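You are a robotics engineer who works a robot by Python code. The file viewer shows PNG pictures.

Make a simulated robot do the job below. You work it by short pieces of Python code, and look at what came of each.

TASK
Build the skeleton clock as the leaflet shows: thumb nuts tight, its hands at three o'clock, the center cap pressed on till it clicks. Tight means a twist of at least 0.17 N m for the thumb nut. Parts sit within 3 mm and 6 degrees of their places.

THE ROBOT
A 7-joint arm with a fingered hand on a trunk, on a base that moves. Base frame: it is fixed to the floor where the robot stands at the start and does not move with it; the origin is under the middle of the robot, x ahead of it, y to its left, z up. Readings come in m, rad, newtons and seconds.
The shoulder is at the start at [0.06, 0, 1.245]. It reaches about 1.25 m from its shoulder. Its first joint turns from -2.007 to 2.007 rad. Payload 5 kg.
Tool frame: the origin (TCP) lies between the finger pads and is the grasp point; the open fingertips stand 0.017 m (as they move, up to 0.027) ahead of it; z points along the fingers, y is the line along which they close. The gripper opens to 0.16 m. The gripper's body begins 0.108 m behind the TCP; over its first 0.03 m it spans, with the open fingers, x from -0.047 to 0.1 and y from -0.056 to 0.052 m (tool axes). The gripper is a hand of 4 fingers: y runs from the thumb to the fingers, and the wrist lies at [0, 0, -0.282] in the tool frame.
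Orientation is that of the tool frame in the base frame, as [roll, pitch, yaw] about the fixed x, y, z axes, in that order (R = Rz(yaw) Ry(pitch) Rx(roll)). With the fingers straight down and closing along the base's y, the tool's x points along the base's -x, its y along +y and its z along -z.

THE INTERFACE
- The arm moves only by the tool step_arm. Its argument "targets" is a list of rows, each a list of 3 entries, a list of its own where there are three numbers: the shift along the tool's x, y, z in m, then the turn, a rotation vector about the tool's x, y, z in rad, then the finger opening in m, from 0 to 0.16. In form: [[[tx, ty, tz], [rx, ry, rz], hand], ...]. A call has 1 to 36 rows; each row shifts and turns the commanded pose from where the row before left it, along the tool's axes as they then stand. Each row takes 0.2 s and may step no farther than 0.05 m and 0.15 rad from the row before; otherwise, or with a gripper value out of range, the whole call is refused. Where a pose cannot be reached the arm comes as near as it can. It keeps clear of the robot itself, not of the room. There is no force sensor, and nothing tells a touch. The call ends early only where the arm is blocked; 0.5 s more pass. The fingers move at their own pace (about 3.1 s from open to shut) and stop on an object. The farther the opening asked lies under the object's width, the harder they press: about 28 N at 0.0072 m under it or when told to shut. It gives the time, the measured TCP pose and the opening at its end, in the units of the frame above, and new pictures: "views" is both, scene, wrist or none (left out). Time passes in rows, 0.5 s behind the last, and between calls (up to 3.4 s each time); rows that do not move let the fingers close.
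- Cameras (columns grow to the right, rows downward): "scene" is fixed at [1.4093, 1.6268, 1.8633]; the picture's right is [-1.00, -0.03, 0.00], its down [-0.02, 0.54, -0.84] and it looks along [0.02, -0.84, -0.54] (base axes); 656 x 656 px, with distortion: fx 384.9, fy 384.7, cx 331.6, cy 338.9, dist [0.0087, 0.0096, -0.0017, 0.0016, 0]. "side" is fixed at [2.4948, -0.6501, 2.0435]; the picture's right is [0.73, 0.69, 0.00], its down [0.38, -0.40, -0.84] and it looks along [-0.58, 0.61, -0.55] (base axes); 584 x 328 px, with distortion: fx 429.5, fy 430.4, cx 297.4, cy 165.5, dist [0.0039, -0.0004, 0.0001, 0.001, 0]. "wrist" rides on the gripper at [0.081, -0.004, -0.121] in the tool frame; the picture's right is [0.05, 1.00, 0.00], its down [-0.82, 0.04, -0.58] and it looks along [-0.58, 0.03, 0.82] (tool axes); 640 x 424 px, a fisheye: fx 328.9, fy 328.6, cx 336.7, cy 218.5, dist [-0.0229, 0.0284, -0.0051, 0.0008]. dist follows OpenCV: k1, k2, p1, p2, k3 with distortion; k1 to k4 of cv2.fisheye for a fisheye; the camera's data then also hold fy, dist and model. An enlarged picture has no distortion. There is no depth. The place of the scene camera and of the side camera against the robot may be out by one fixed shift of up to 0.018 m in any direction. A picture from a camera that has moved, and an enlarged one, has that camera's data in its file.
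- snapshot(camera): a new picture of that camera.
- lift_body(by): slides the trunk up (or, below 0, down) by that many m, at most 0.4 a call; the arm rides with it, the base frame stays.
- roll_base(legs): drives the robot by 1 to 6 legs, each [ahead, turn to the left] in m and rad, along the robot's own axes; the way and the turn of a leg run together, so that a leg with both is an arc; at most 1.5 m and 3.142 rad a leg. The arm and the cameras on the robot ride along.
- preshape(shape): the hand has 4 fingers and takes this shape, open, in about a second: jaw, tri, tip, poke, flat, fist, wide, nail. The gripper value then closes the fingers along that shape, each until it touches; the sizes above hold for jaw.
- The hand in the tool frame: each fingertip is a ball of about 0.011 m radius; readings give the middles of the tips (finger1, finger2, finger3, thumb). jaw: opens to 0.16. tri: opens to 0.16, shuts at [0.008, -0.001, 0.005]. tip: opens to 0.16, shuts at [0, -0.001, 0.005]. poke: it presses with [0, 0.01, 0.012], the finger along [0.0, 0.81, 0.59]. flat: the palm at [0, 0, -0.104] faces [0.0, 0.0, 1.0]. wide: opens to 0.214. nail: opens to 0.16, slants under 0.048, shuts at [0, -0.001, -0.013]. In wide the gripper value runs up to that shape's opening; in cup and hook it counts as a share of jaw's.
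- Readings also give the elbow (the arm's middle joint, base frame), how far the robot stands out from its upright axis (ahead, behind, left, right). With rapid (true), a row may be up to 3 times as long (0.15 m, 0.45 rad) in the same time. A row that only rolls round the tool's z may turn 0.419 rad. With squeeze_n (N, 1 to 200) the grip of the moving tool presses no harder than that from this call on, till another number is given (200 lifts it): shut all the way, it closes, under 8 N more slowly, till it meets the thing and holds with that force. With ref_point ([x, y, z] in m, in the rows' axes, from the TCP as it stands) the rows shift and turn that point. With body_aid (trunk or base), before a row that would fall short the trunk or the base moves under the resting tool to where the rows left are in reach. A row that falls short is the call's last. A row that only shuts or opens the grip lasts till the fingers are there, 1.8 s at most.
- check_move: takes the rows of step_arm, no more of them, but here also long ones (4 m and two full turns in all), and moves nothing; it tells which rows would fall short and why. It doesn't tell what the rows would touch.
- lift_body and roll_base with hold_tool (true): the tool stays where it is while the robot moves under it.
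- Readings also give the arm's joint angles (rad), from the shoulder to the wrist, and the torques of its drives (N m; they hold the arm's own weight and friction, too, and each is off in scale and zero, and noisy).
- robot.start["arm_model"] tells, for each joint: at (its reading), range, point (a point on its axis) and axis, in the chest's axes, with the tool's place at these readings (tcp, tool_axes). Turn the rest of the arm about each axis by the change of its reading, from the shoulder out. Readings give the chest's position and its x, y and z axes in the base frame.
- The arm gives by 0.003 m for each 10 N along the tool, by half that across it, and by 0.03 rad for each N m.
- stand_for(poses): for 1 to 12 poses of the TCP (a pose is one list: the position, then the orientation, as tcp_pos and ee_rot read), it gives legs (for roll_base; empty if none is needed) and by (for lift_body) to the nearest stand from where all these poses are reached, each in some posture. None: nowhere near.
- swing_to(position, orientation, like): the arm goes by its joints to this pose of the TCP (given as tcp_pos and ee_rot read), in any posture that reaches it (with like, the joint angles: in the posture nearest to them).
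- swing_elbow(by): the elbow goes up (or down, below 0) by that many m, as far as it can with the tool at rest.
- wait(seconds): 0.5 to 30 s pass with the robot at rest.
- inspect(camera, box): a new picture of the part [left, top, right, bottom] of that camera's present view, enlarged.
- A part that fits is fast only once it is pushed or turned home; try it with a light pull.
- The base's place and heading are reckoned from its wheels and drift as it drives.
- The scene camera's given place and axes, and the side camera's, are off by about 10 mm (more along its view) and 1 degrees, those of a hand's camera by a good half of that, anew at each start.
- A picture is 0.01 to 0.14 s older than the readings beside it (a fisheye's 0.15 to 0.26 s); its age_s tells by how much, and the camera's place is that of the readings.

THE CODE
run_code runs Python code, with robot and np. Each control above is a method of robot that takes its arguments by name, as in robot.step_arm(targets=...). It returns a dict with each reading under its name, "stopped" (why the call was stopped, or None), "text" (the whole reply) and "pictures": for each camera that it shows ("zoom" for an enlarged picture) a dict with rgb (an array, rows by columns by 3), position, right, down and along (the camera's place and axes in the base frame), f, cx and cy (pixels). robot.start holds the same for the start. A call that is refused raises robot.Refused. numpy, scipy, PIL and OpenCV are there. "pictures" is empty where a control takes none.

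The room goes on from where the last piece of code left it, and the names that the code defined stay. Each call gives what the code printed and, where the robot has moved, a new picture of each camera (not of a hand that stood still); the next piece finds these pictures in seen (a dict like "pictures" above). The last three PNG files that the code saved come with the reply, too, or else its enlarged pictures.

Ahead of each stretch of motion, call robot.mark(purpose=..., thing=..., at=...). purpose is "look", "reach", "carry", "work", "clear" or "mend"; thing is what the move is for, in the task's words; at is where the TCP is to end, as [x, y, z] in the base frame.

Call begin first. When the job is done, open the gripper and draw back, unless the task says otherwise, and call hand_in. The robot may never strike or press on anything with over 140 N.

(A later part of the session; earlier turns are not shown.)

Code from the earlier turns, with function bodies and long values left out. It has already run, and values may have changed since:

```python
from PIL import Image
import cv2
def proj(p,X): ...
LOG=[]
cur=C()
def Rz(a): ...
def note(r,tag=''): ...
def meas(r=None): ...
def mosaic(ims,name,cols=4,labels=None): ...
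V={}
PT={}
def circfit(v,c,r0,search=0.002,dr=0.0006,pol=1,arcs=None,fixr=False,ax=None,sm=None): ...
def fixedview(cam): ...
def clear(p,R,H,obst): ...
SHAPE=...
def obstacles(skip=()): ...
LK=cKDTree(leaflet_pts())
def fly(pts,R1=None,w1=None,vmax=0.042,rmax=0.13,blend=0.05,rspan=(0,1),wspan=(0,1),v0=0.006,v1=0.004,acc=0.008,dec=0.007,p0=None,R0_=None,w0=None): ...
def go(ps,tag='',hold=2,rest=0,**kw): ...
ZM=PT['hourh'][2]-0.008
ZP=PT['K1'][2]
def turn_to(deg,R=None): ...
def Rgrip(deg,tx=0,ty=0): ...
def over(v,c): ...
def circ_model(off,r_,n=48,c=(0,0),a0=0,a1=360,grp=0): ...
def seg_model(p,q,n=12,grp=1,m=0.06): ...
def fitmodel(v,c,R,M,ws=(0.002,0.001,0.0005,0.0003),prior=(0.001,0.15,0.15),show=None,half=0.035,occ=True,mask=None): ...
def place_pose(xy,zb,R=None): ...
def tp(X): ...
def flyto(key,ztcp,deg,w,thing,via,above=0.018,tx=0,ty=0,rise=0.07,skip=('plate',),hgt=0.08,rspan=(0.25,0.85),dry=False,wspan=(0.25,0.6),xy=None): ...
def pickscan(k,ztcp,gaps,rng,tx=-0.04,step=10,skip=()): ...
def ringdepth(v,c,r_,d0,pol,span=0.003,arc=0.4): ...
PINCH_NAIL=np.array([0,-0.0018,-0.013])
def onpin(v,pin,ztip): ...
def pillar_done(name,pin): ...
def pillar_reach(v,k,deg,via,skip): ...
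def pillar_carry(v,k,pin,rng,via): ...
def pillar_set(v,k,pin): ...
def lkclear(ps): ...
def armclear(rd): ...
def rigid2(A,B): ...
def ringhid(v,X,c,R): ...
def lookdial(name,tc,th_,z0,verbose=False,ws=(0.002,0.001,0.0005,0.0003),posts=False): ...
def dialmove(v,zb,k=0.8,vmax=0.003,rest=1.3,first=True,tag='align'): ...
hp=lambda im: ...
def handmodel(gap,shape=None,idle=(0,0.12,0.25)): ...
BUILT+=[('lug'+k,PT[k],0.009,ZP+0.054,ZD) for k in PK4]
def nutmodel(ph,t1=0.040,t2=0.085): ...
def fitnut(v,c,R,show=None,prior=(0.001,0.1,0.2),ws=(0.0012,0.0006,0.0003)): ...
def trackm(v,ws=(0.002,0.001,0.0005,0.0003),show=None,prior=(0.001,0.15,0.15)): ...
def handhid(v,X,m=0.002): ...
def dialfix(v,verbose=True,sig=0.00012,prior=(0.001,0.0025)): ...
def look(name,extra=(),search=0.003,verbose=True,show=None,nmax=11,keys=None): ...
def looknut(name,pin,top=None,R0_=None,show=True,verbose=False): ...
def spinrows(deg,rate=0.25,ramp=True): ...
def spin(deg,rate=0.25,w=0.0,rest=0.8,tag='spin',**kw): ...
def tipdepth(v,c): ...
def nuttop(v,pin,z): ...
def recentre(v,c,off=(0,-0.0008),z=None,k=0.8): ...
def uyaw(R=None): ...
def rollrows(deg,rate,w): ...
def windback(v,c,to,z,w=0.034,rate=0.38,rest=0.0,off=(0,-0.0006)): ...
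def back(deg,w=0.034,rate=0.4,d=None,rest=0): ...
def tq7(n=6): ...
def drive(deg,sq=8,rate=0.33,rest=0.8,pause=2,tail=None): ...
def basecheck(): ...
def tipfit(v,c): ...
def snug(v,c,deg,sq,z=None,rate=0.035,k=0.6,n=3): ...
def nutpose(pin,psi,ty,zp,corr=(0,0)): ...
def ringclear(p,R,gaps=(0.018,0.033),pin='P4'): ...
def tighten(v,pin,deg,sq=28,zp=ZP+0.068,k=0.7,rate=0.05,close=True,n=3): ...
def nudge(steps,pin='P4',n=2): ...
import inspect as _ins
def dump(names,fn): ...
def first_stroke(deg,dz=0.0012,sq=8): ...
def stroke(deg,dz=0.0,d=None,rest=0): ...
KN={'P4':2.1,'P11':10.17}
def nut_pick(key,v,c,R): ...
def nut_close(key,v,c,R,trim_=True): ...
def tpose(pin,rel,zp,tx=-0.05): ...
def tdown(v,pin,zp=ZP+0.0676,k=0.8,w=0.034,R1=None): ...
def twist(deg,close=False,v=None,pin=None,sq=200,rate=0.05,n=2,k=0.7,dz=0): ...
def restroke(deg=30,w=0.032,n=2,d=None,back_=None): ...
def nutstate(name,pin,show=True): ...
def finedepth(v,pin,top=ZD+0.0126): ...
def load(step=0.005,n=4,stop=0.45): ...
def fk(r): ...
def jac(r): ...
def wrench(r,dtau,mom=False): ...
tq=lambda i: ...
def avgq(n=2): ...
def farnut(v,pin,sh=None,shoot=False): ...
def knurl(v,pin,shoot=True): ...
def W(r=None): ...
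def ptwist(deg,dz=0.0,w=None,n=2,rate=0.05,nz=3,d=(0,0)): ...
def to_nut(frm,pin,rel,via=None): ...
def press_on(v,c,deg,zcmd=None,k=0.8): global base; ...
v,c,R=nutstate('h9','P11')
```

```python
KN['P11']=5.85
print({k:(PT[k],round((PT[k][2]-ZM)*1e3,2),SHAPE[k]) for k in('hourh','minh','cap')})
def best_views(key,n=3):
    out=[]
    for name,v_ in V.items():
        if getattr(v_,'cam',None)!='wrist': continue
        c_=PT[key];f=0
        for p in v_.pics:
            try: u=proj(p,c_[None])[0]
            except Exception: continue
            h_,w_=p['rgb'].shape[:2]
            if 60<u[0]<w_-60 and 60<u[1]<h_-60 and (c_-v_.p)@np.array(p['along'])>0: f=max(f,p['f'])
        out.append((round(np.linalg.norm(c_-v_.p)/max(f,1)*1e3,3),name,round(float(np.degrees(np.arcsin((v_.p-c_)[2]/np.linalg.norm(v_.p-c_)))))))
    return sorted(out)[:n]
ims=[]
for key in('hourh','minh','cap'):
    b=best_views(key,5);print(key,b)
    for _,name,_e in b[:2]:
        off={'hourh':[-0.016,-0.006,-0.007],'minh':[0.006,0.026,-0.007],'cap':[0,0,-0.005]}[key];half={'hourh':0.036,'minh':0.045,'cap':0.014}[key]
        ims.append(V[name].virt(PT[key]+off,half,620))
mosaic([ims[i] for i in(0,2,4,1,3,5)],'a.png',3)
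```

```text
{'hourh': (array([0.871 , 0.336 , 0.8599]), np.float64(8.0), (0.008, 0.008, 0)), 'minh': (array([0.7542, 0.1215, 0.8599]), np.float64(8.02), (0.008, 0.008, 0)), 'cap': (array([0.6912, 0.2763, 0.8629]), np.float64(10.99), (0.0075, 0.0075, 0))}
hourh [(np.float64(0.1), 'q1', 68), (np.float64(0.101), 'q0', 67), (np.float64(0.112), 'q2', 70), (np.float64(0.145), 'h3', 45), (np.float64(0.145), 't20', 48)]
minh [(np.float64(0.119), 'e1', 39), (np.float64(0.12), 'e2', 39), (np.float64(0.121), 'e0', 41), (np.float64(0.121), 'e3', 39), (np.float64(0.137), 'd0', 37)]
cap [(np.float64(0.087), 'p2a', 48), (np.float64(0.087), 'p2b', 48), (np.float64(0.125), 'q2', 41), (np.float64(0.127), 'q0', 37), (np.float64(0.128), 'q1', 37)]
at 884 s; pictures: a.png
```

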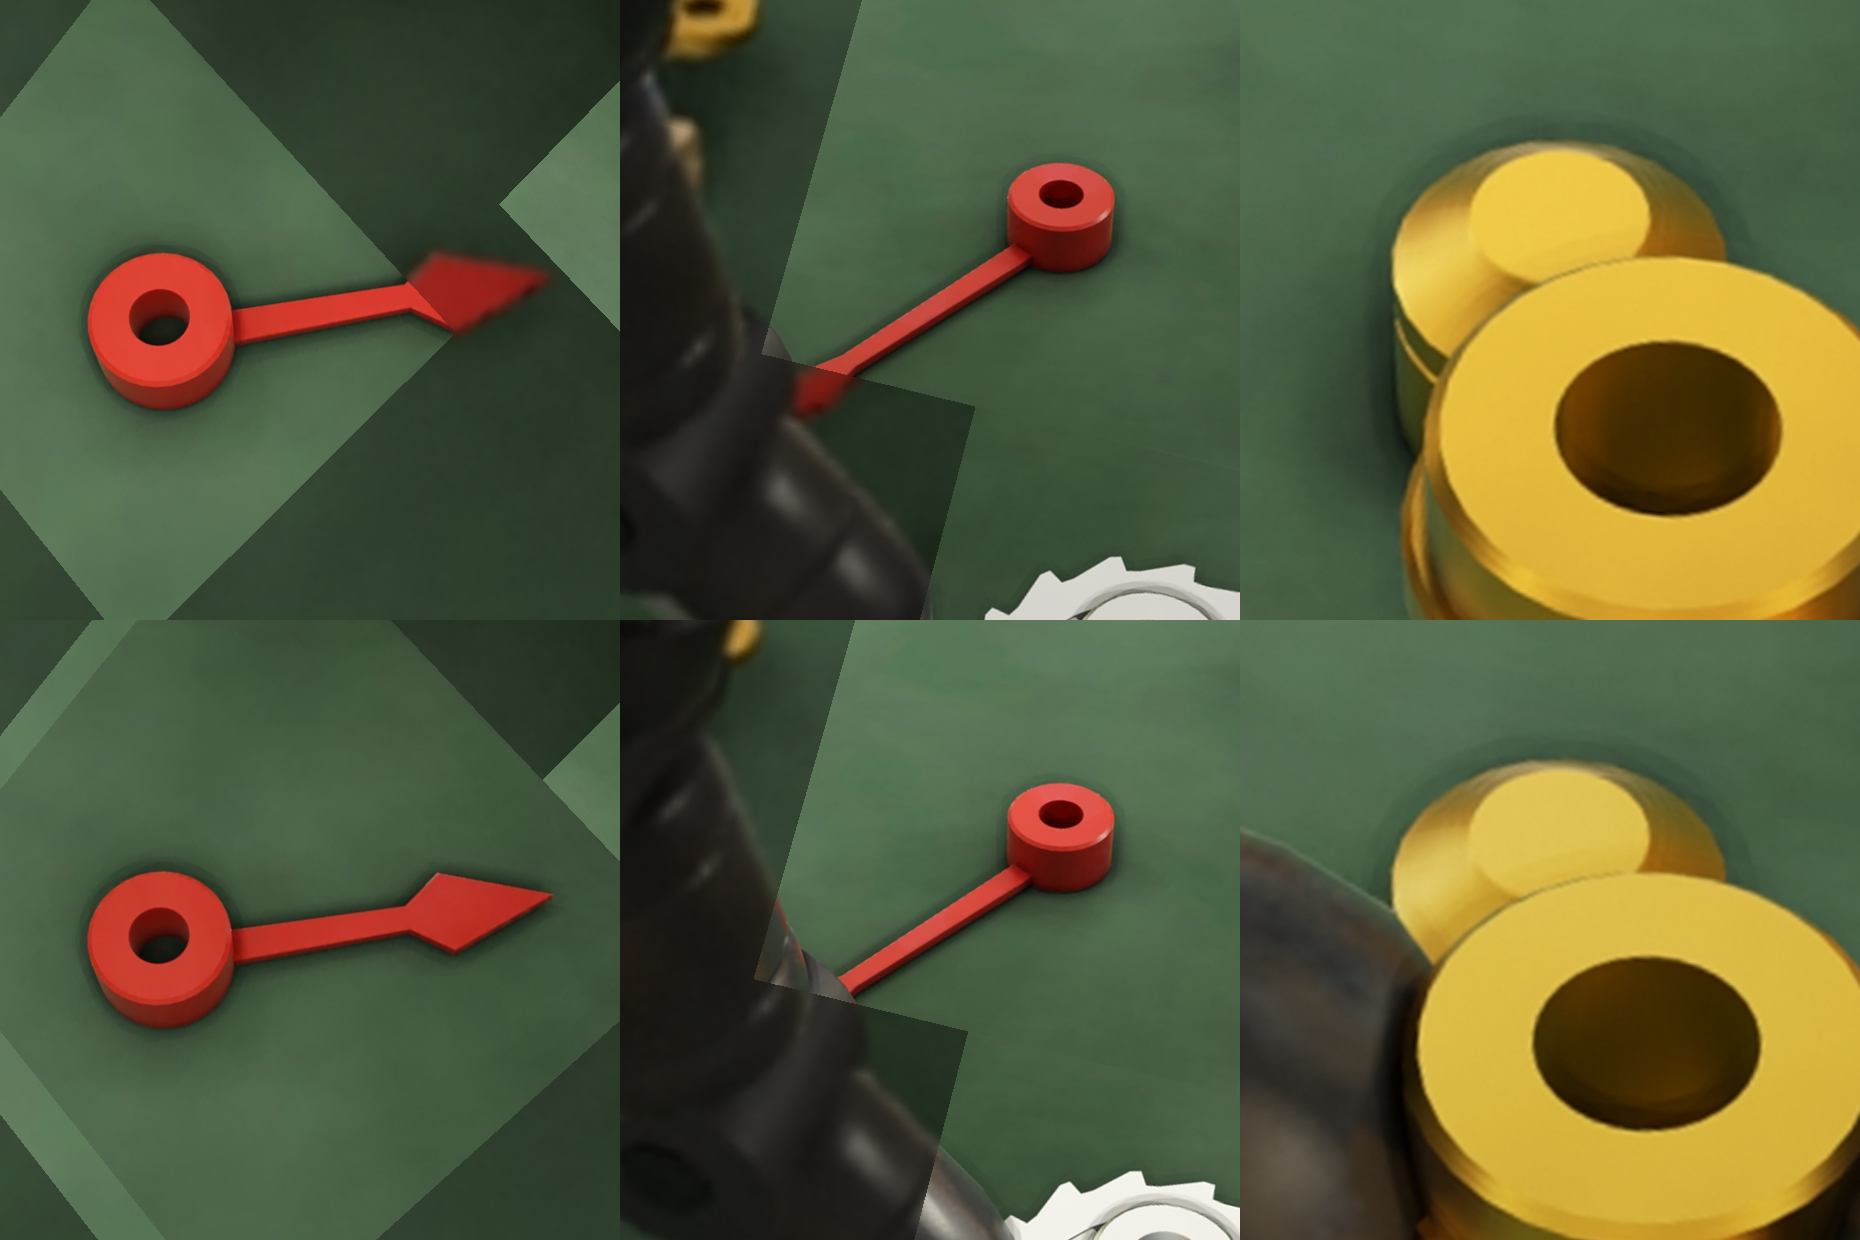

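```python
def hand_model(P,t):
    r1,w0,w1,r2,w2,L=P;z=-0.008+t;S=[]
    for s in(1,-1):
        S+=[seg_model([0.0095,s*w0,z],[r1,s*w1,z],14,1),seg_model([r1,s*w1,z],[r2,s*w2,z],5,1,m=0.15),seg_model([r2,s*w2,z],[L,0,z],10,1,m=0.1)]
    return np.concatenate([circ_model(0,0.0033,36,grp=0)]+S)
def red(im): return (im[...,0]>im[...,1]*1.35+10)
def hand_shape(v_,key,hd):
    q=circfit(v_,PT[key],0.0033,search=0.0012,dr=0.0003);c_=q['c'] if q else PT[key];print(key,'bore',np.round((c_-PT[key])*1e3,2),q and round(q['r']*1e3,2))
    res=[]
    for t in (0.0008,0.0016,0.0024,0.0032):
        xs=np.arange(0.009,0.075,0.0002);ys=np.arange(-0.008,0.008,0.00005);Rh_=Rz(np.radians(hd))
        G=np.stack(np.meshgrid(xs,ys,indexing='ij')+(np.full((len(xs),len(ys)),-0.008+t),),-1)@Rh_.T+c_
        im=v_.sample(G);m=red(im);w=m.sum(1)*0.05;ok=(w>0.5)&(xs>0.013);cy=(m*ys).sum(1)/np.maximum(m.sum(1),1);pf_=np.polyfit(xs[ok],cy[ok],1)
        res.append((t,round(pf_[1]*1e3,2),round(hd+np.degrees(pf_[0]),2)))
        if t==0.0016: keep_=(im,[(round(x*1e3),round(q_,1)) for x,q_ in zip(xs[::10],w[::10])])
    print(res);print(keep_[1]);return c_,cv2.resize(keep_[0].astype(np.uint8).transpose(1,0,2),None,fx=4,fy=1)
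c1,i1=hand_shape(V['q0'],'hourh',200)
c2,i2=hand_shape(V['d0'],'minh',77)
Image.fromarray(np.concatenate([i1,i2],0)).save('a.png')
```

```text
hourh bore [ 0.   -0.04  0.  ] 3.37
[(0.0008, np.float64(-0.11), np.float64(198.87)), (0.0016, np.float64(-0.43), np.float64(198.88)), (0.0024, np.float64(-0.74), np.float64(198.87)), (0.0032, np.float64(-1.05), np.float64(198.87))]
[(9, np.float64(4.6)), (11, np.float64(4.4)), (13, np.float64(4.4)), (15, np.float64(4.2)), (17, np.float64(4.2)), (19, np.float64(4.1)), (21, np.float64(4.0)), (23, np.float64(3.9)), (25, np.float64(3.8)), (27, np.float64(3.8)), (29, np.float64(4.8)), (31, np.float64(7.8)), (33, np.float64(10.2)), (35, np.float64(9.0)), (37, np.float64(7.5)), (39, np.float64(5.9)), (41, np.float64(4.3)), (43, np.float64(2.8)), (45, np.float64(1.2)), (47, np.float64(0.0)), (49, np.float64(0.0)), (51, np.float64(0.0)), (53, np.float64(0.0)), (55, np.float64(0.0)), (57, np.float64(0.0)), (59, np.float64(0.0)), (61, np.float64(0.0)), (63, np.float64(0.0)), (65, np.float64(0.0)), (67, np.float64(0.0)), (69, np.float64(0.0)), (71, np.float64(0.0)), (73, np.float64(0.0))]
minh bore [-0.07  0.01  0.  ] 3.38
[(0.0008, np.float64(-0.03), np.float64(76.16)), (0.0016, np.float64(-0.79), np.float64(76.15)), (0.0024, np.float64(-1.55), np.float64(76.15)), (0.0032, np.float64(-2.3), np.float64(76.14))]
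[(9, np.float64(7.2)), (11, np.float64(5.4)), (13, np.float64(5.4)), (15, np.float64(5.4)), (17, np.float64(5.4)), (19, np.float64(5.3)), (21, np.float64(5.2)), (23, np.float64(5.2)), (25, np.float64(5.1)), (27, np.float64(5.1)), (29, np.float64(5.0)), (31, np.float64(5.0)), (33, np.float64(4.8)), (35, np.float64(4.8)), (37, np.float64(4.7)), (39, np.float64(4.6)), (41, np.float64(4.6)), (43, np.float64(4.7)), (45, np.float64(5.4)), (47, np.float64(6.3)), (49, np.float64(7.2)), (51, np.float64(7.0)), (53, np.float64(6.4)), (55, np.float64(5.8)), (57, np.float64(5.1)), (59, np.float64(4.4)), (61, np.float64(3.8)), (63, np.float64(3.1)), (65, np.float64(2.4)), (67, np.float64(1.8)), (69, np.float64(0.0)), (71, np.float64(0.0)), (73, np.float64(0.0))]
at 884 s; pictures: a.png
```

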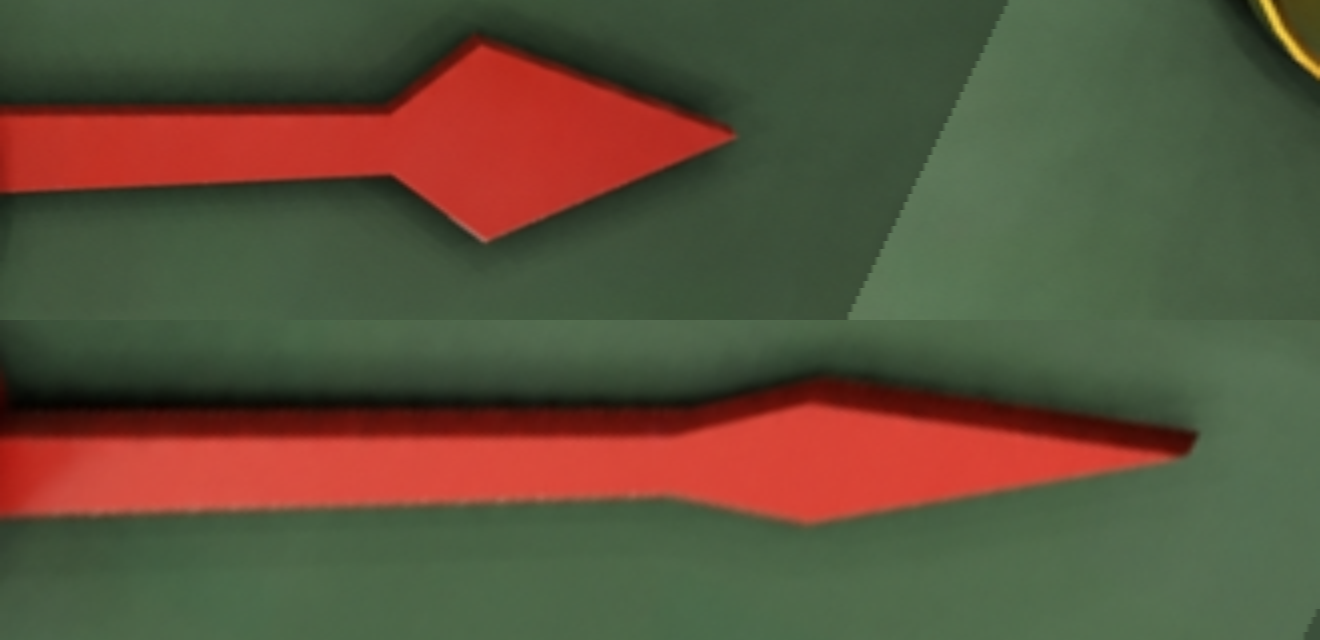

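```python
MH=hand_model((0.0285,0.00192,0.0015,0.0332,0.00495,0.0459),0.0014);MM=hand_model((0.0424,0.002,0.0015,0.0494,0.00305,0.0685),0.0014)
for key,M_,vn_,hd in(('hourh',MH,'q0',198.9),('minh',MM,'d0',76.15)):
    c_,R_,info=fitmodel(V[vn_],PT[key],Rz(np.radians(hd)),M_,ws=(0.0006,0.0003),prior=(0.001,0.01,0.1),occ=False);print(key,info,np.round((c_-PT[key])*1e3,2),np.degrees(np.arctan2(R_[1,0],R_[0,0])))
HEADS={'hourh':198.87,'minh':76.15};WANT={'hourh':-82.05,'minh':7.95}
for a in np.linspace(-0.1,0.1,11):
    for b in (-0.1,0.1):
        for q in((a,b),(b,a)): BUILT.append(('base',PT['Pc']+Rz(np.radians(7.95))@np.array([q[0],q[1],0]),0.012,0.5,ZP))
print([b[0] for b in BUILT if b[0] not in('ring','rail','peg','base')]);print([(np.round(b[1][:2],3),round((b[4]-ZM)*1e3)) for b in BUILT if b[0]=='peg'])
for key,zb in(('hourh',ZP+0.0613),('minh',ZP+0.0693)):
    for off in(0,180):
        out=[]
        for d_ in range(-45,46,15):
            deg=(HEADS[key]+off+d_+180)%360-180;R_=Rgrip(deg,-0.06);g=np.r_[PT[key][:2]-(R_@PINCH_NAIL)[:2],ZM+0.0005]
            H=handmodel(0.026,'nail')[0];a=clear(g,R_,H,obstacles([key,'mat']));lk_=(LK.query(H[:,:3]@R_.T+g)[0]-H[:,3]).min()
            dp=deg+(WANT[key]-HEADS[key]+180)%360-180;R2=Rgrip(dp,-0.06);g2=np.r_[PT['Pc'][:2]-(R2@PINCH_NAIL)[:2],zb];b=clear(g2,R2,H[54:],obstacles(['plate']))
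            out.append('%d:%d %s lk%d > %d:%d %s'%(deg,a[0]*1e3,a[1],lk_*1e3,dp,b[0]*1e3,b[1]))
        print(key,' | '.join(out))
```

```text
hourh ['36/36', '58/58'] [-0.38  0.8   2.23] -160.415687451246
minh ['36/36', '58/58'] [-2.22 -1.17 -1.82] 77.52554781698046
['barrel', 'barrel', 'center', 'center', 'copper', 'copper', 'escape', 'escape', 'anchor', 'arm', 'arm', 'arm', 'arm', 'arm', 'arm', 'arm', 'arm', 'arm', 'arm', 'arm', 'arm', 'arm', 'arm', 'blue', 'blue', 'pinion', 'hourwheel', 'hourwheel', 'pilP11', 'pilP4', 'pilP1', 'pilP8', 'lugP1', 'lugP4', 'lugP8', 'lugP11', 'nutP4', 'nutP11', 'nutP1', 'nutP8']
[(array([0.621, 0.109]), 13), (array([ 0.745, -0.05 ]), 13), (array([0.693, 0.21 ]), 13), (array([0.639, 0.02 ]), 13), (array([ 0.658, -0.078]), 21), (array([0.794, 0.321]), 13), (array([0.725, 0.308]), 13), (array([0.656, 0.294]), 13), (array([0.588, 0.28 ]), 13)]
hourh 153:-15 rail lk190 > 232:-6 nutP1 | 168:-11 rail lk188 > 247:0 nutP1 | -176:-14 rail lk180 > -97:-10 nutP1 | -161:-16 rail lk175 > -82:5 nutP11 | -146:-10 rail lk173 > -67:-10 nutP11 | -131:-15 rail lk173 > -52:0 nutP11 | -116:-6 rail lk175 > -37:-6 nutP11
hourh -26:-13 base lk142 > 52:-1 nutP8 | -11:-15 base lk144 > 67:-10 nutP8 | 3:-16 base lk155 > 82:6 nutP8 | 18:-14 base lk132 > 97:16 ring | 33:-14 base lk118 > 112:6 nutP4 | 48:-13 base lk121 > 127:-10 nutP4 | 63:11 base lk117 > 142:-1 nutP4
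minh 31:9 peg lk194 > -37:-4 nutP11 | 46:-3 peg lk190 > -22:-2 nutP11 | 61:3 peg lk196 > -7:16 nutP11 | 76:3 peg lk214 > 7:15 nutP8 | 91:-1 rail lk240 > 22:-3 nutP8 | 106:-8 rail lk258 > 37:-3 nutP8 | 121:-9 rail lk258 > 52:0 nutP8
minh -148:29 rail lk240 > -217:0 nutP4 | -133:23 rail lk242 > -202:-3 nutP4 | -118:16 rail lk239 > -187:-3 nutP4 | -103:4 rail lk227 > -172:15 nutP4 | -88:-16 rail lk213 > -157:16 nutP1 | -73:-4 rail lk207 > -142:-3 nutP1 | -58:-12 rail lk208 > -127:-4 nutP1
at 884 s; pictures: none, as the robot has not moved
```

```python
for i in list(range(141,150))+list(range(161,168)):
    t,r=LOG[i];f=np.array(r['fingertips'])*1e3;R_=meas(r)[1]
    print(i,t,r['time_s'],'z',round((r['tcp_pos'][2]-ZM)*1e3,1),'tilt',np.round(R_[2,:2],3),r['width'],'idle',f[0,1:],f[2,1:],'f2',f[1,1:],'th',f[3,1:],r['joint torques'][1],r['joint torques'][4:6])
ks=[n for n,v_ in V.items() if getattr(v_,'cam',None)=='wrist' and v_.read['shape']=='nail'];print(ks[:24])
ims=[]
for n in ks:
    v_=V[n];d=np.linalg.norm((v_.tp-PT['pinion'])[:2]) if 'pinion' in PT else 9
    if d<0.01 and v_.tp[2]<ZM+0.03: ims.append(v_.virt(v_.tp+v_.tR@[0,0,-0.006],0.028,620));print(n,round((v_.tp[2]-ZM)*1e3,1),v_.read['width'])
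mosaic(ims[-3:],'a.png',3)
```

```text
141 down 226.8 z 1.5 tilt [-0.003 -0.002] 0.0263 idle [120.6  -9.9] [122.1 -11.6] f2 [ 24.4 -12.1] th [-26.1 -14.3] -39.63 [0.08, 0.16]
142 wait 228.0 z 1.7 tilt [-0.003 -0.002] 0.0263 idle [119.2 -10.1] [124.  -13.9] f2 [ 24.4 -12.1] th [-26.1 -14.3] -39.57 [0.04, 0.19]
143 trim 228.5 z -0.1 tilt [-0.005 -0.002] 0.0263 idle [119.2 -10.1] [123.  -12.3] f2 [ 24.4 -12.1] th [-26.1 -14.3] -39.76 [0.03, 0.16]
144 wait 229.2 z 0.0 tilt [-0.005 -0.002] 0.0263 idle [119.2 -10.1] [123.  -12.3] f2 [ 24.4 -12.1] th [-26.1 -14.3] -39.55 [0.05, 0.2]
145 close 230.7 z 1.5 tilt [-0.004  0.002] 0.0112 idle [115.5  -6.7] [115.8  -6.2] f2 [ 13.9 -12.3] th [-18.9 -14.1] -38.07 [-0.01, 0.32]
146 wait 231.3 z 1.4 tilt [-0.002  0.009] 0.0096 idle [112.   -4.9] [112.9  -5. ] f2 [ 13.9 -12.3] th [-18.9 -14.1] -36.17 [-0.2, 0.41]
147 lift 232.6 z 17.2 tilt [-0.003 -0.003] 0.008 idle [105.3  -0.2] [100.5   0.1] f2 [ 13. -12.] th [-18.9 -14.1] -38.76 [0.07, 0.24]
148 wait 233.8 z 17.2 tilt [-0.003 -0.003] 0.008 idle [105.3  -0.2] [100.5   0.1] f2 [ 13. -12.] th [-18.9 -14.1] -39.32 [0.06, 0.21]
149 wait 235.3 z 17.2 tilt [-0.003 -0.003] 0.008 idle [105.3  -0.2] [100.5   0.1] f2 [ 13. -12.] th [-18.9 -14.1] -39.11 [0.05, 0.17]
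161 wait 258.6 z 19.2 tilt [-0.001  0.058] 0.0239 idle [122.6 -12.2] [124.  -14.9] f2 [ 21.5 -11.5] th [-25.3 -14.1] -47.41 [0.12, 0.12]
162 down 259.6 z -0.5 tilt [0.    0.064] 0.0227 idle [122.6 -12.2] [124.  -14.9] f2 [ 21.5 -11.5] th [-24.  -14.5] -48.0 [0.01, 0.03]
163 wait 260.8 z -0.2 tilt [0.    0.064] 0.0213 idle [122.6 -12.2] [124.  -14.9] f2 [ 21.5 -11.5] th [-22.7 -14.1] -46.76 [0.11, 0.12]
164 close 262.3 z -1.0 tilt [0.    0.064] 0.0095 idle [112.7  -5.5] [112.7  -5.4] f2 [ 12.4 -12.4] th [-18.2 -14.1] -48.62 [0.14, 0.0]
165 wait 262.9 z -0.4 tilt [0.    0.068] 0.0094 idle [104.2   0.2] [103.6   0.5] f2 [ 12.4 -12.4] th [-18.2 -14.1] -47.05 [0.05, 0.34]
166 lift 263.9 z 16.3 tilt [0.    0.066] 0.0094 idle [101.3   1.4] [101.2   1.9] f2 [ 12.4 -12.4] th [-18.2 -14.1] -47.67 [0.16, 0.11]
167 wait 264.9 z 16.2 tilt [0.    0.065] 0.0094 idle [101.3   1.4] [101.2   1.9] f2 [ 12.4 -12.4] th [-18.2 -14.1] -48.25 [0.11, 0.1]
['w4', 'w5b', 'n0', 'n1', 'n2', 'n3', 'n3b', 'n4', 'n5', 'n5f', 'n6', 'n7', 'h5a0', 'h5f', 'q0', 'q1', 'q2', 'q3', 'q4a0', 'q4f', 'q5', 'q6', 'p2a', 'p2b']
n0 22.0 0.0306
n1 0.9 0.0263
n2 1.9 0.0096
n3 17.8 0.008
n3b 17.8 0.008
at 884 s; pictures: a.png
```

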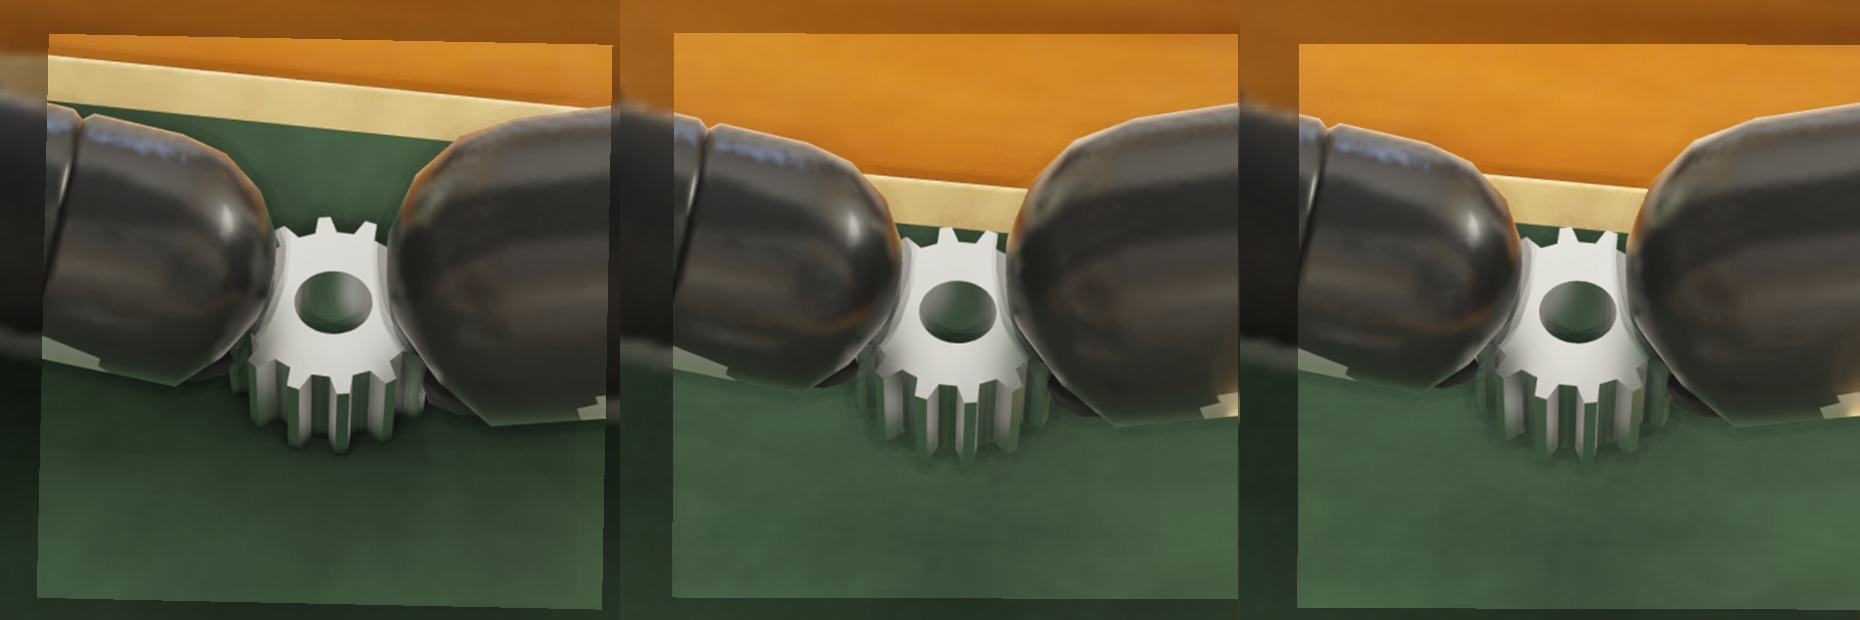

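```python
MH[MH[:,6]==0]=circ_model(0,0.00338,36,grp=0);MM[MM[:,6]==0]=circ_model(0,0.00338,36,grp=0)
ims=[];cc=np.array([0.85,0.40,ZP-0.001]);half=0.13;res=0.0004
for n in('nA5','h4','g9'):
    im=V[n].top(cc,half,res).copy();N=im.shape[0];px=lambda X:(int((N-1)/2-(X[1]-cc[1])/res),int((N-1)/2-(X[0]-cc[0])/res))
    for deg,col in((19,(255,0,0)),(33,(0,255,255)),(60,(255,255,0))):
        R_=Rgrip(deg,-0.1)
        for x in(-0.03,0.03):
            for y in (0.124,0.098): cv2.circle(im,px(PT['hourh']+R_@[x,y,0]),int(0.011/res),col,1)
    cv2.circle(im,px(PT['P4']),int(0.009/res),(255,0,255),1)
    sq=[PT['Pc']+Rz(np.radians(7.95))@np.array([a*0.11,b*0.11,0]) for a,b in((1,1),(1,-1),(-1,-1),(-1,1))]
    cv2.polylines(im,[np.array([px(q) for q in sq])],True,(0,255,0),1);ims.append(im)
mosaic(ims,'a.png',3)
```

```text
at 884 s; pictures: a.png
```

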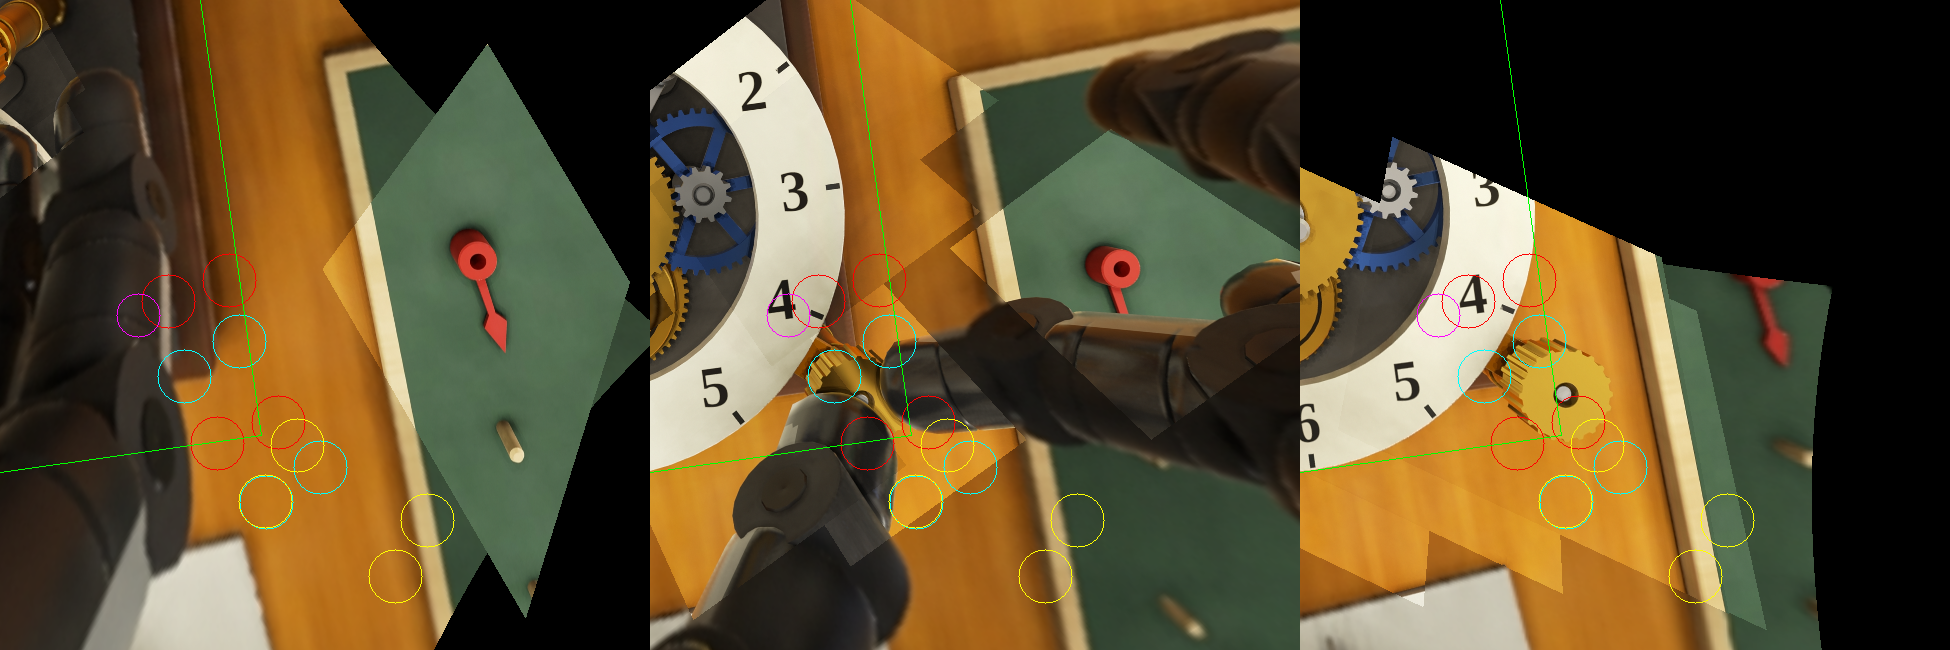

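```python
BUILT[:]=[b for b in BUILT if b[0]!='base']
for a in np.linspace(-1,1,13):
    for b in (-1,1):
        for q in((a*0.078,b*0.085),(b*0.078,a*0.085)): BUILT.append(('base',PT['Pc']+Rz(np.radians(7.95))@np.array([q[0],q[1],0]),0.010,0.5,ZP-0.002))
robot.mark(purpose='clear',thing='thumb nut',at=list(np.r_[cur.p[:2],ZP+0.135]))
up=[(np.r_[cur.p[:2],z],cur.R,w_) for z,w_ in zip(np.linspace(cur.p[2],ZP+0.085,4)[1:],(0.007,0.011,0.011))]
p0=up[-1][0];Rn=Rgrip(-8,-0.05)
ps=fly([np.r_[p0[:2],ZP+0.115],np.r_[p0[:2]+[-0.005,-0.02],ZP+0.14]],turn_to(-8,Rn),0.04,rspan=(0.3,1),wspan=(0.3,1),blend=0.012,v0=0.005,p0=p0,w0=0.011)
r=go(up+ps,'off',hold=0)
r=note(robot.preshape(shape='nail'),'preshape');MODE='nail';PINCH=PINCH_NAIL;cur.w=0.16
r=flyto('hourh',ZM,35,0.028,'hour hand',via=[[0.92,0.42,1.0]],above=0.022,tx=-0.08,rise=0.001,hgt=0.10,rspan=(0.05,0.65),wspan=(0.0,0.02))
print(cur.last['width'])
```

```text
t 886.2 tcp [0.9586 0.5887 1.0083] err mm [-0.1 -1.   1.6] rot err mrad [ 1.3 -2.2  0. ] w 0.0364 tq [-0.78, -49.75, 5.05, -13.78, 0.31, 0.2, 0.11]
rows 14 least clearance mm 6.2 base row 13 leaflet 118
every row is in reach
t 891.7 tcp [0.8675 0.3377 0.8749] err mm [-1.9 -0.6  1. ] rot err mrad [-1.5  1.4  2.7] w 0.0288 tq [-0.28, -43.79, 8.08, -8.91, 0.29, 0.26, 0.08]
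[0.426, 1.019, 0.506, 1.59, -0.555, 0.728, -1.669]
0.0288
at 892 s; pictures: scene, wrist, side
```

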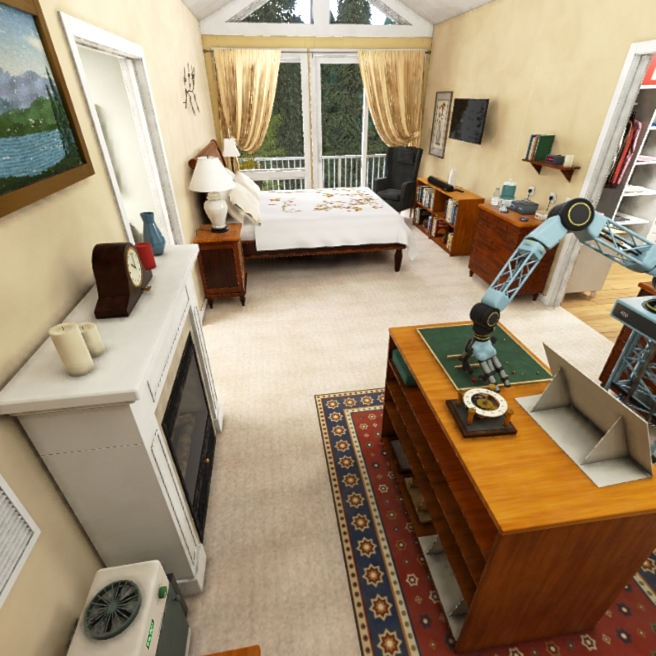

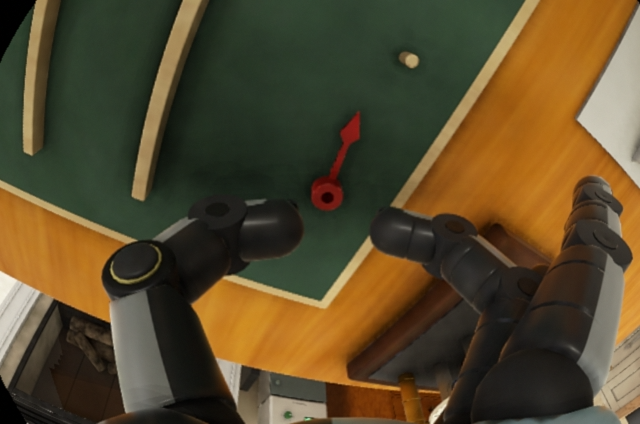

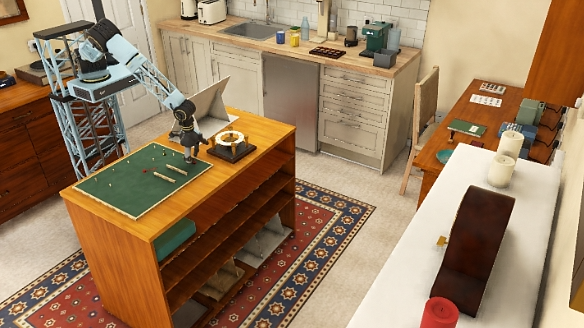

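```python
def lookhand(name,key,M_,c0,hd,prior=(0.001,0.005,0.1),cams=('side','scene'),ws=(0.002,0.001,0.0005,0.0003),half=None):
    v=look(name,extra=[c0],verbose=False);R0_=Rz(np.radians(hd));L=M_[:,0].max()
    v.shoot(c0,100);v.shoot(c0+R0_@[L*0.62,0,-0.0066],130 if L<0.05 else 170);sh=[]
    c,R,info=fitmodel(v,c0,R0_,M_,ws=ws,show=sh,half=half or L*0.85,prior=prior)
    print('  hub seen at',np.round((c-c0)*1e3,2),'heading',round(np.degrees(np.arctan2(R[1,0],R[0,0])),2),'tilt',np.round(R[:2,2]*1e3),info,'landmarks',len(v.obs),'tcp over hub bottom',round((v.tp[2]-c[2]+0.008)*1e3,2))
    for cam in cams:
        f=fixedview(cam);f.shoot(c);sh.append(f.virt(c,0.05,620))
    mosaic(sh,'a.png',3);return v,c,R
v,c,R=lookhand('k0','hourh',MH,PT['hourh'],HEADS['hourh']);over(v,c);print(v.read['fingertips'])
```

```text
hub seen at [-1.25 -1.19  2.74] heading -160.15 tilt [62.  7.] ['36/36', '44/58'] landmarks 1 tcp over hub bottom 20.66
part off the pinch (tool x,y) mm [ 0.7  -1.21] pinch over top 25.48 balls (read) over top [26.6 24.4] tilt [-47.2  64.2]
[[0.0299, 0.1247, -0.0147], [-0.0001, 0.0252, -0.012], [-0.0304, 0.1242, -0.0139], [0.0001, -0.0261, -0.0139]]
at 892 s; pictures: a.png
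```

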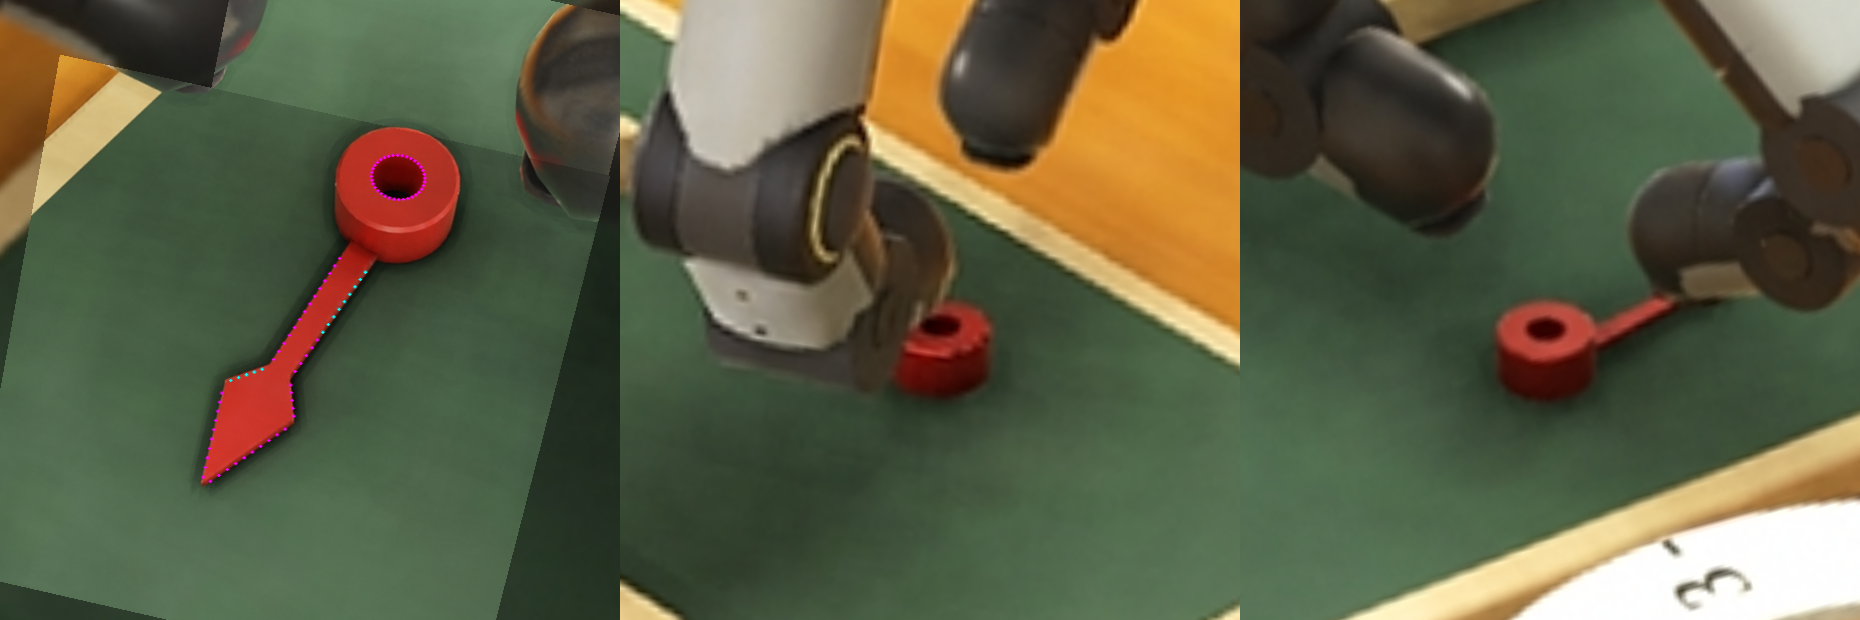

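```python
def hub_edges(cam):
    """cam: direction to the camera, from the pointer (deg)"""
    far=circ_model(0.0005,0.008,34,a0=cam+95,a1=cam+265,grp=2);near=circ_model(0.0075,0.008,36,a0=cam-85,a1=cam+85,grp=3)
    a=np.degrees(np.arctan2(near[:,1],near[:,0]));return np.concatenate([far,near[np.abs(a)>24]])
MH2=np.concatenate([MH,hub_edges(16)])
for pr in((0.001,1e-4,0.1),(0.001,0.05,0.1)):
    sh=[];c,R,info=fitmodel(v,PT['hourh'],Rz(np.radians(199)),MH2,ws=(0.0015,0.0007,0.0004,0.0003),prior=pr,show=sh,half=0.032)
    print(np.round((c-PT['hourh'])*1e3,2),round(np.degrees(np.arctan2(R[1,0],R[0,0])),2),np.round(R[:2,2]*1e3),info)
    if pr[1]<1e-3: keep_=(c,R,sh[0])
c,R,_=keep_
im=v.top(c,0.011,0.000035)
for r_,off,pol_ in((0.00338,0,None),(0.0075,0,None),(0.008,0.0005,None)):
    q=circfit(v,c-[0,0,off],r_,search=0.0003,dr=0.0002);print(r_,q and (np.round((q['c']-c)*1e3,2),round(q['r']*1e3,3),round(q['frac'],2)))
mosaic([keep_[2],sh[0],im],'a.png',3)
```

```text
[-0.87 -0.84  1.75] -161.21 [0. 0.] ['32/36', '39/58', '34/34', '17/26']
[-1.05 -0.99  2.29] -160.97 [17. 28.] ['36/36', '39/58', '31/34', '17/26']
0.00338 (array([0.06, 0.08, 0.  ]), np.float64(3.329), np.float64(1.0))
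0.0075 (array([0.06, 0.06, 0.  ]), np.float64(7.362), np.float64(0.66))
0.008 (array([-0.4 ,  0.41, -0.5 ]), np.float64(8.025), np.float64(0.57))
at 892 s; pictures: a.png
```

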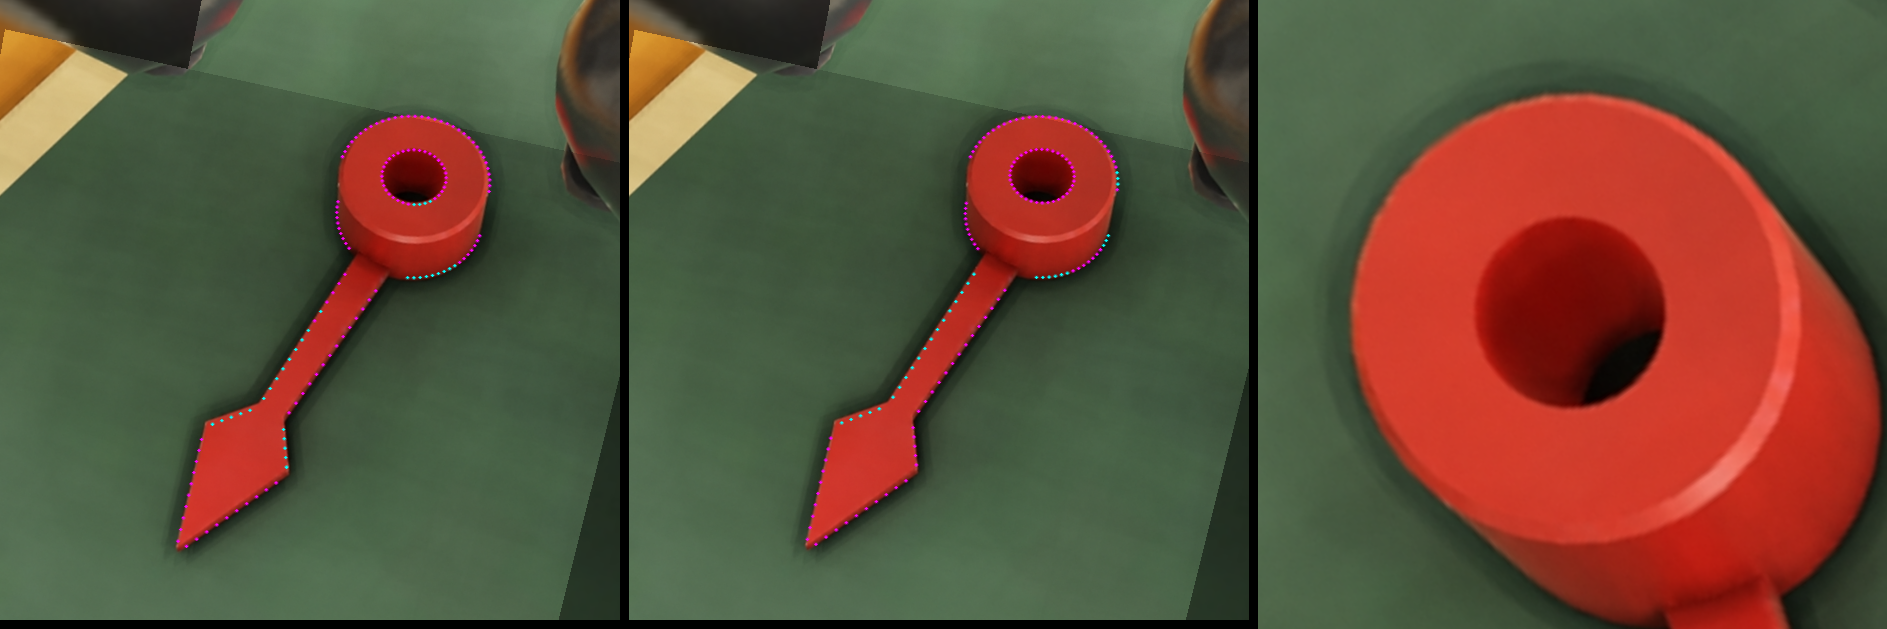

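```python
src=_ins.getsource(fitmodel).replace('def fitmodel','def fitmodel_red').replace("            G=(np.linalg.norm(","            if grp>0: I=(I[...,:1]-I[...,1:2])/(I[...,:1]+I[...,1:2]+12)*np.array([170.,170,170])\n            G=(np.linalg.norm(")
exec(src);fitmodel_plain=fitmodel
def fitmodel(v,c,R,M,**kw): return (fitmodel_red if (M[:,6]==7).any() else fitmodel_plain)(v,c,R,M,**kw)
def hand_sil(P,camp,t=0.0014):
    """silhouette model seen from camp (camera's place in the part's axes, from the hub's top)"""
    r1,w0,w1,r2,w2,L=P;S=[]
    for s in(1,-1):
        for p,q,n,m in(([0.0105,s*w0],[r1,s*w1],14,0.05),([r1,s*w1],[r2,s*w2],5,0.22),([r2,s*w2],[L,0],10,0.12)):
            m_=seg_model(p+[-0.008+t],q+[-0.008+t],n,7,m=m);nn=np.array([-m_[0,4],m_[0,3]])*s
            m_[(camp[:2]-m_[:,:2])@nn>0,2]=-0.008;S.append(m_)
    cam=np.degrees(np.arctan2(camp[1],camp[0]));far=circ_model(0.0,0.0075,16,a0=cam+150,a1=cam+210,grp=2);far=circ_model(0.00055,0.008,34,a0=cam+100,a1=cam+260,grp=2)
    near=circ_model(0.0075,0.008,36,a0=cam-80,a1=cam+80,grp=3);a=np.degrees(np.arctan2(near[:,1],near[:,0]))
    return np.concatenate([circ_model(0,0.003385,36,grp=0)]+S+[far,near[np.abs(a)>26]])
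PH=(0.0285,0.00190,0.0015,0.0332,0.00495,0.0459);PM=(0.0424,0.00198,0.0015,0.0494,0.00305,0.0685)
ims=[]
for vv_,key,P_ in((V['q0'],'hourh',PH),(v,'hourh',PH),(V['d0'],'minh',PM)):
    R0_=Rz(np.radians(HEADS[key]));M_=hand_sil(P_,R0_.T@(vv_.p-PT[key]))
    for pr in((0.001,1e-4,0.1),(0.001,0.05,0.1)):
        sh=[];c,R,info=fitmodel(vv_,PT[key],R0_,M_,ws=(0.0015,0.0007,0.0004,0.0003),prior=pr,show=sh,half=P_[5]*0.7,occ=vv_ is v)
        print(key,np.round((c-PT[key])*1e3,2),round(np.degrees(np.arctan2(R[1,0],R[0,0])),2),np.round(R[:2,2]*1e3),info)
    ims+=sh
mosaic(ims,'a.png',3)
```

```text
hourh [-0.22  0.47  1.34] -161.28 [-0. -0.] ['36/36', '34/34', '9/31', '50/58']
hourh [-0.37  0.67  1.94] -160.79 [-10. -17.] ['36/36', '34/34', '14/31', '46/58']
hourh [-0.64 -0.64  1.44] -161.46 [0. 0.] ['36/36', '34/34', '6/25', '34/58']
hourh [-0.73 -0.71  1.68] -161.32 [11. 13.] ['36/36', '34/34', '8/25', '34/58']
minh [1.26 0.69 1.23] 76.2 [0. 0.] ['36/36', '34/34', '9/25', '58/58']
minh [-0.35 -0.21 -0.2 ] 76.79 [30.  8.] ['36/36', '34/34', '7/25', '58/58']
at 892 s; pictures: a.png
```

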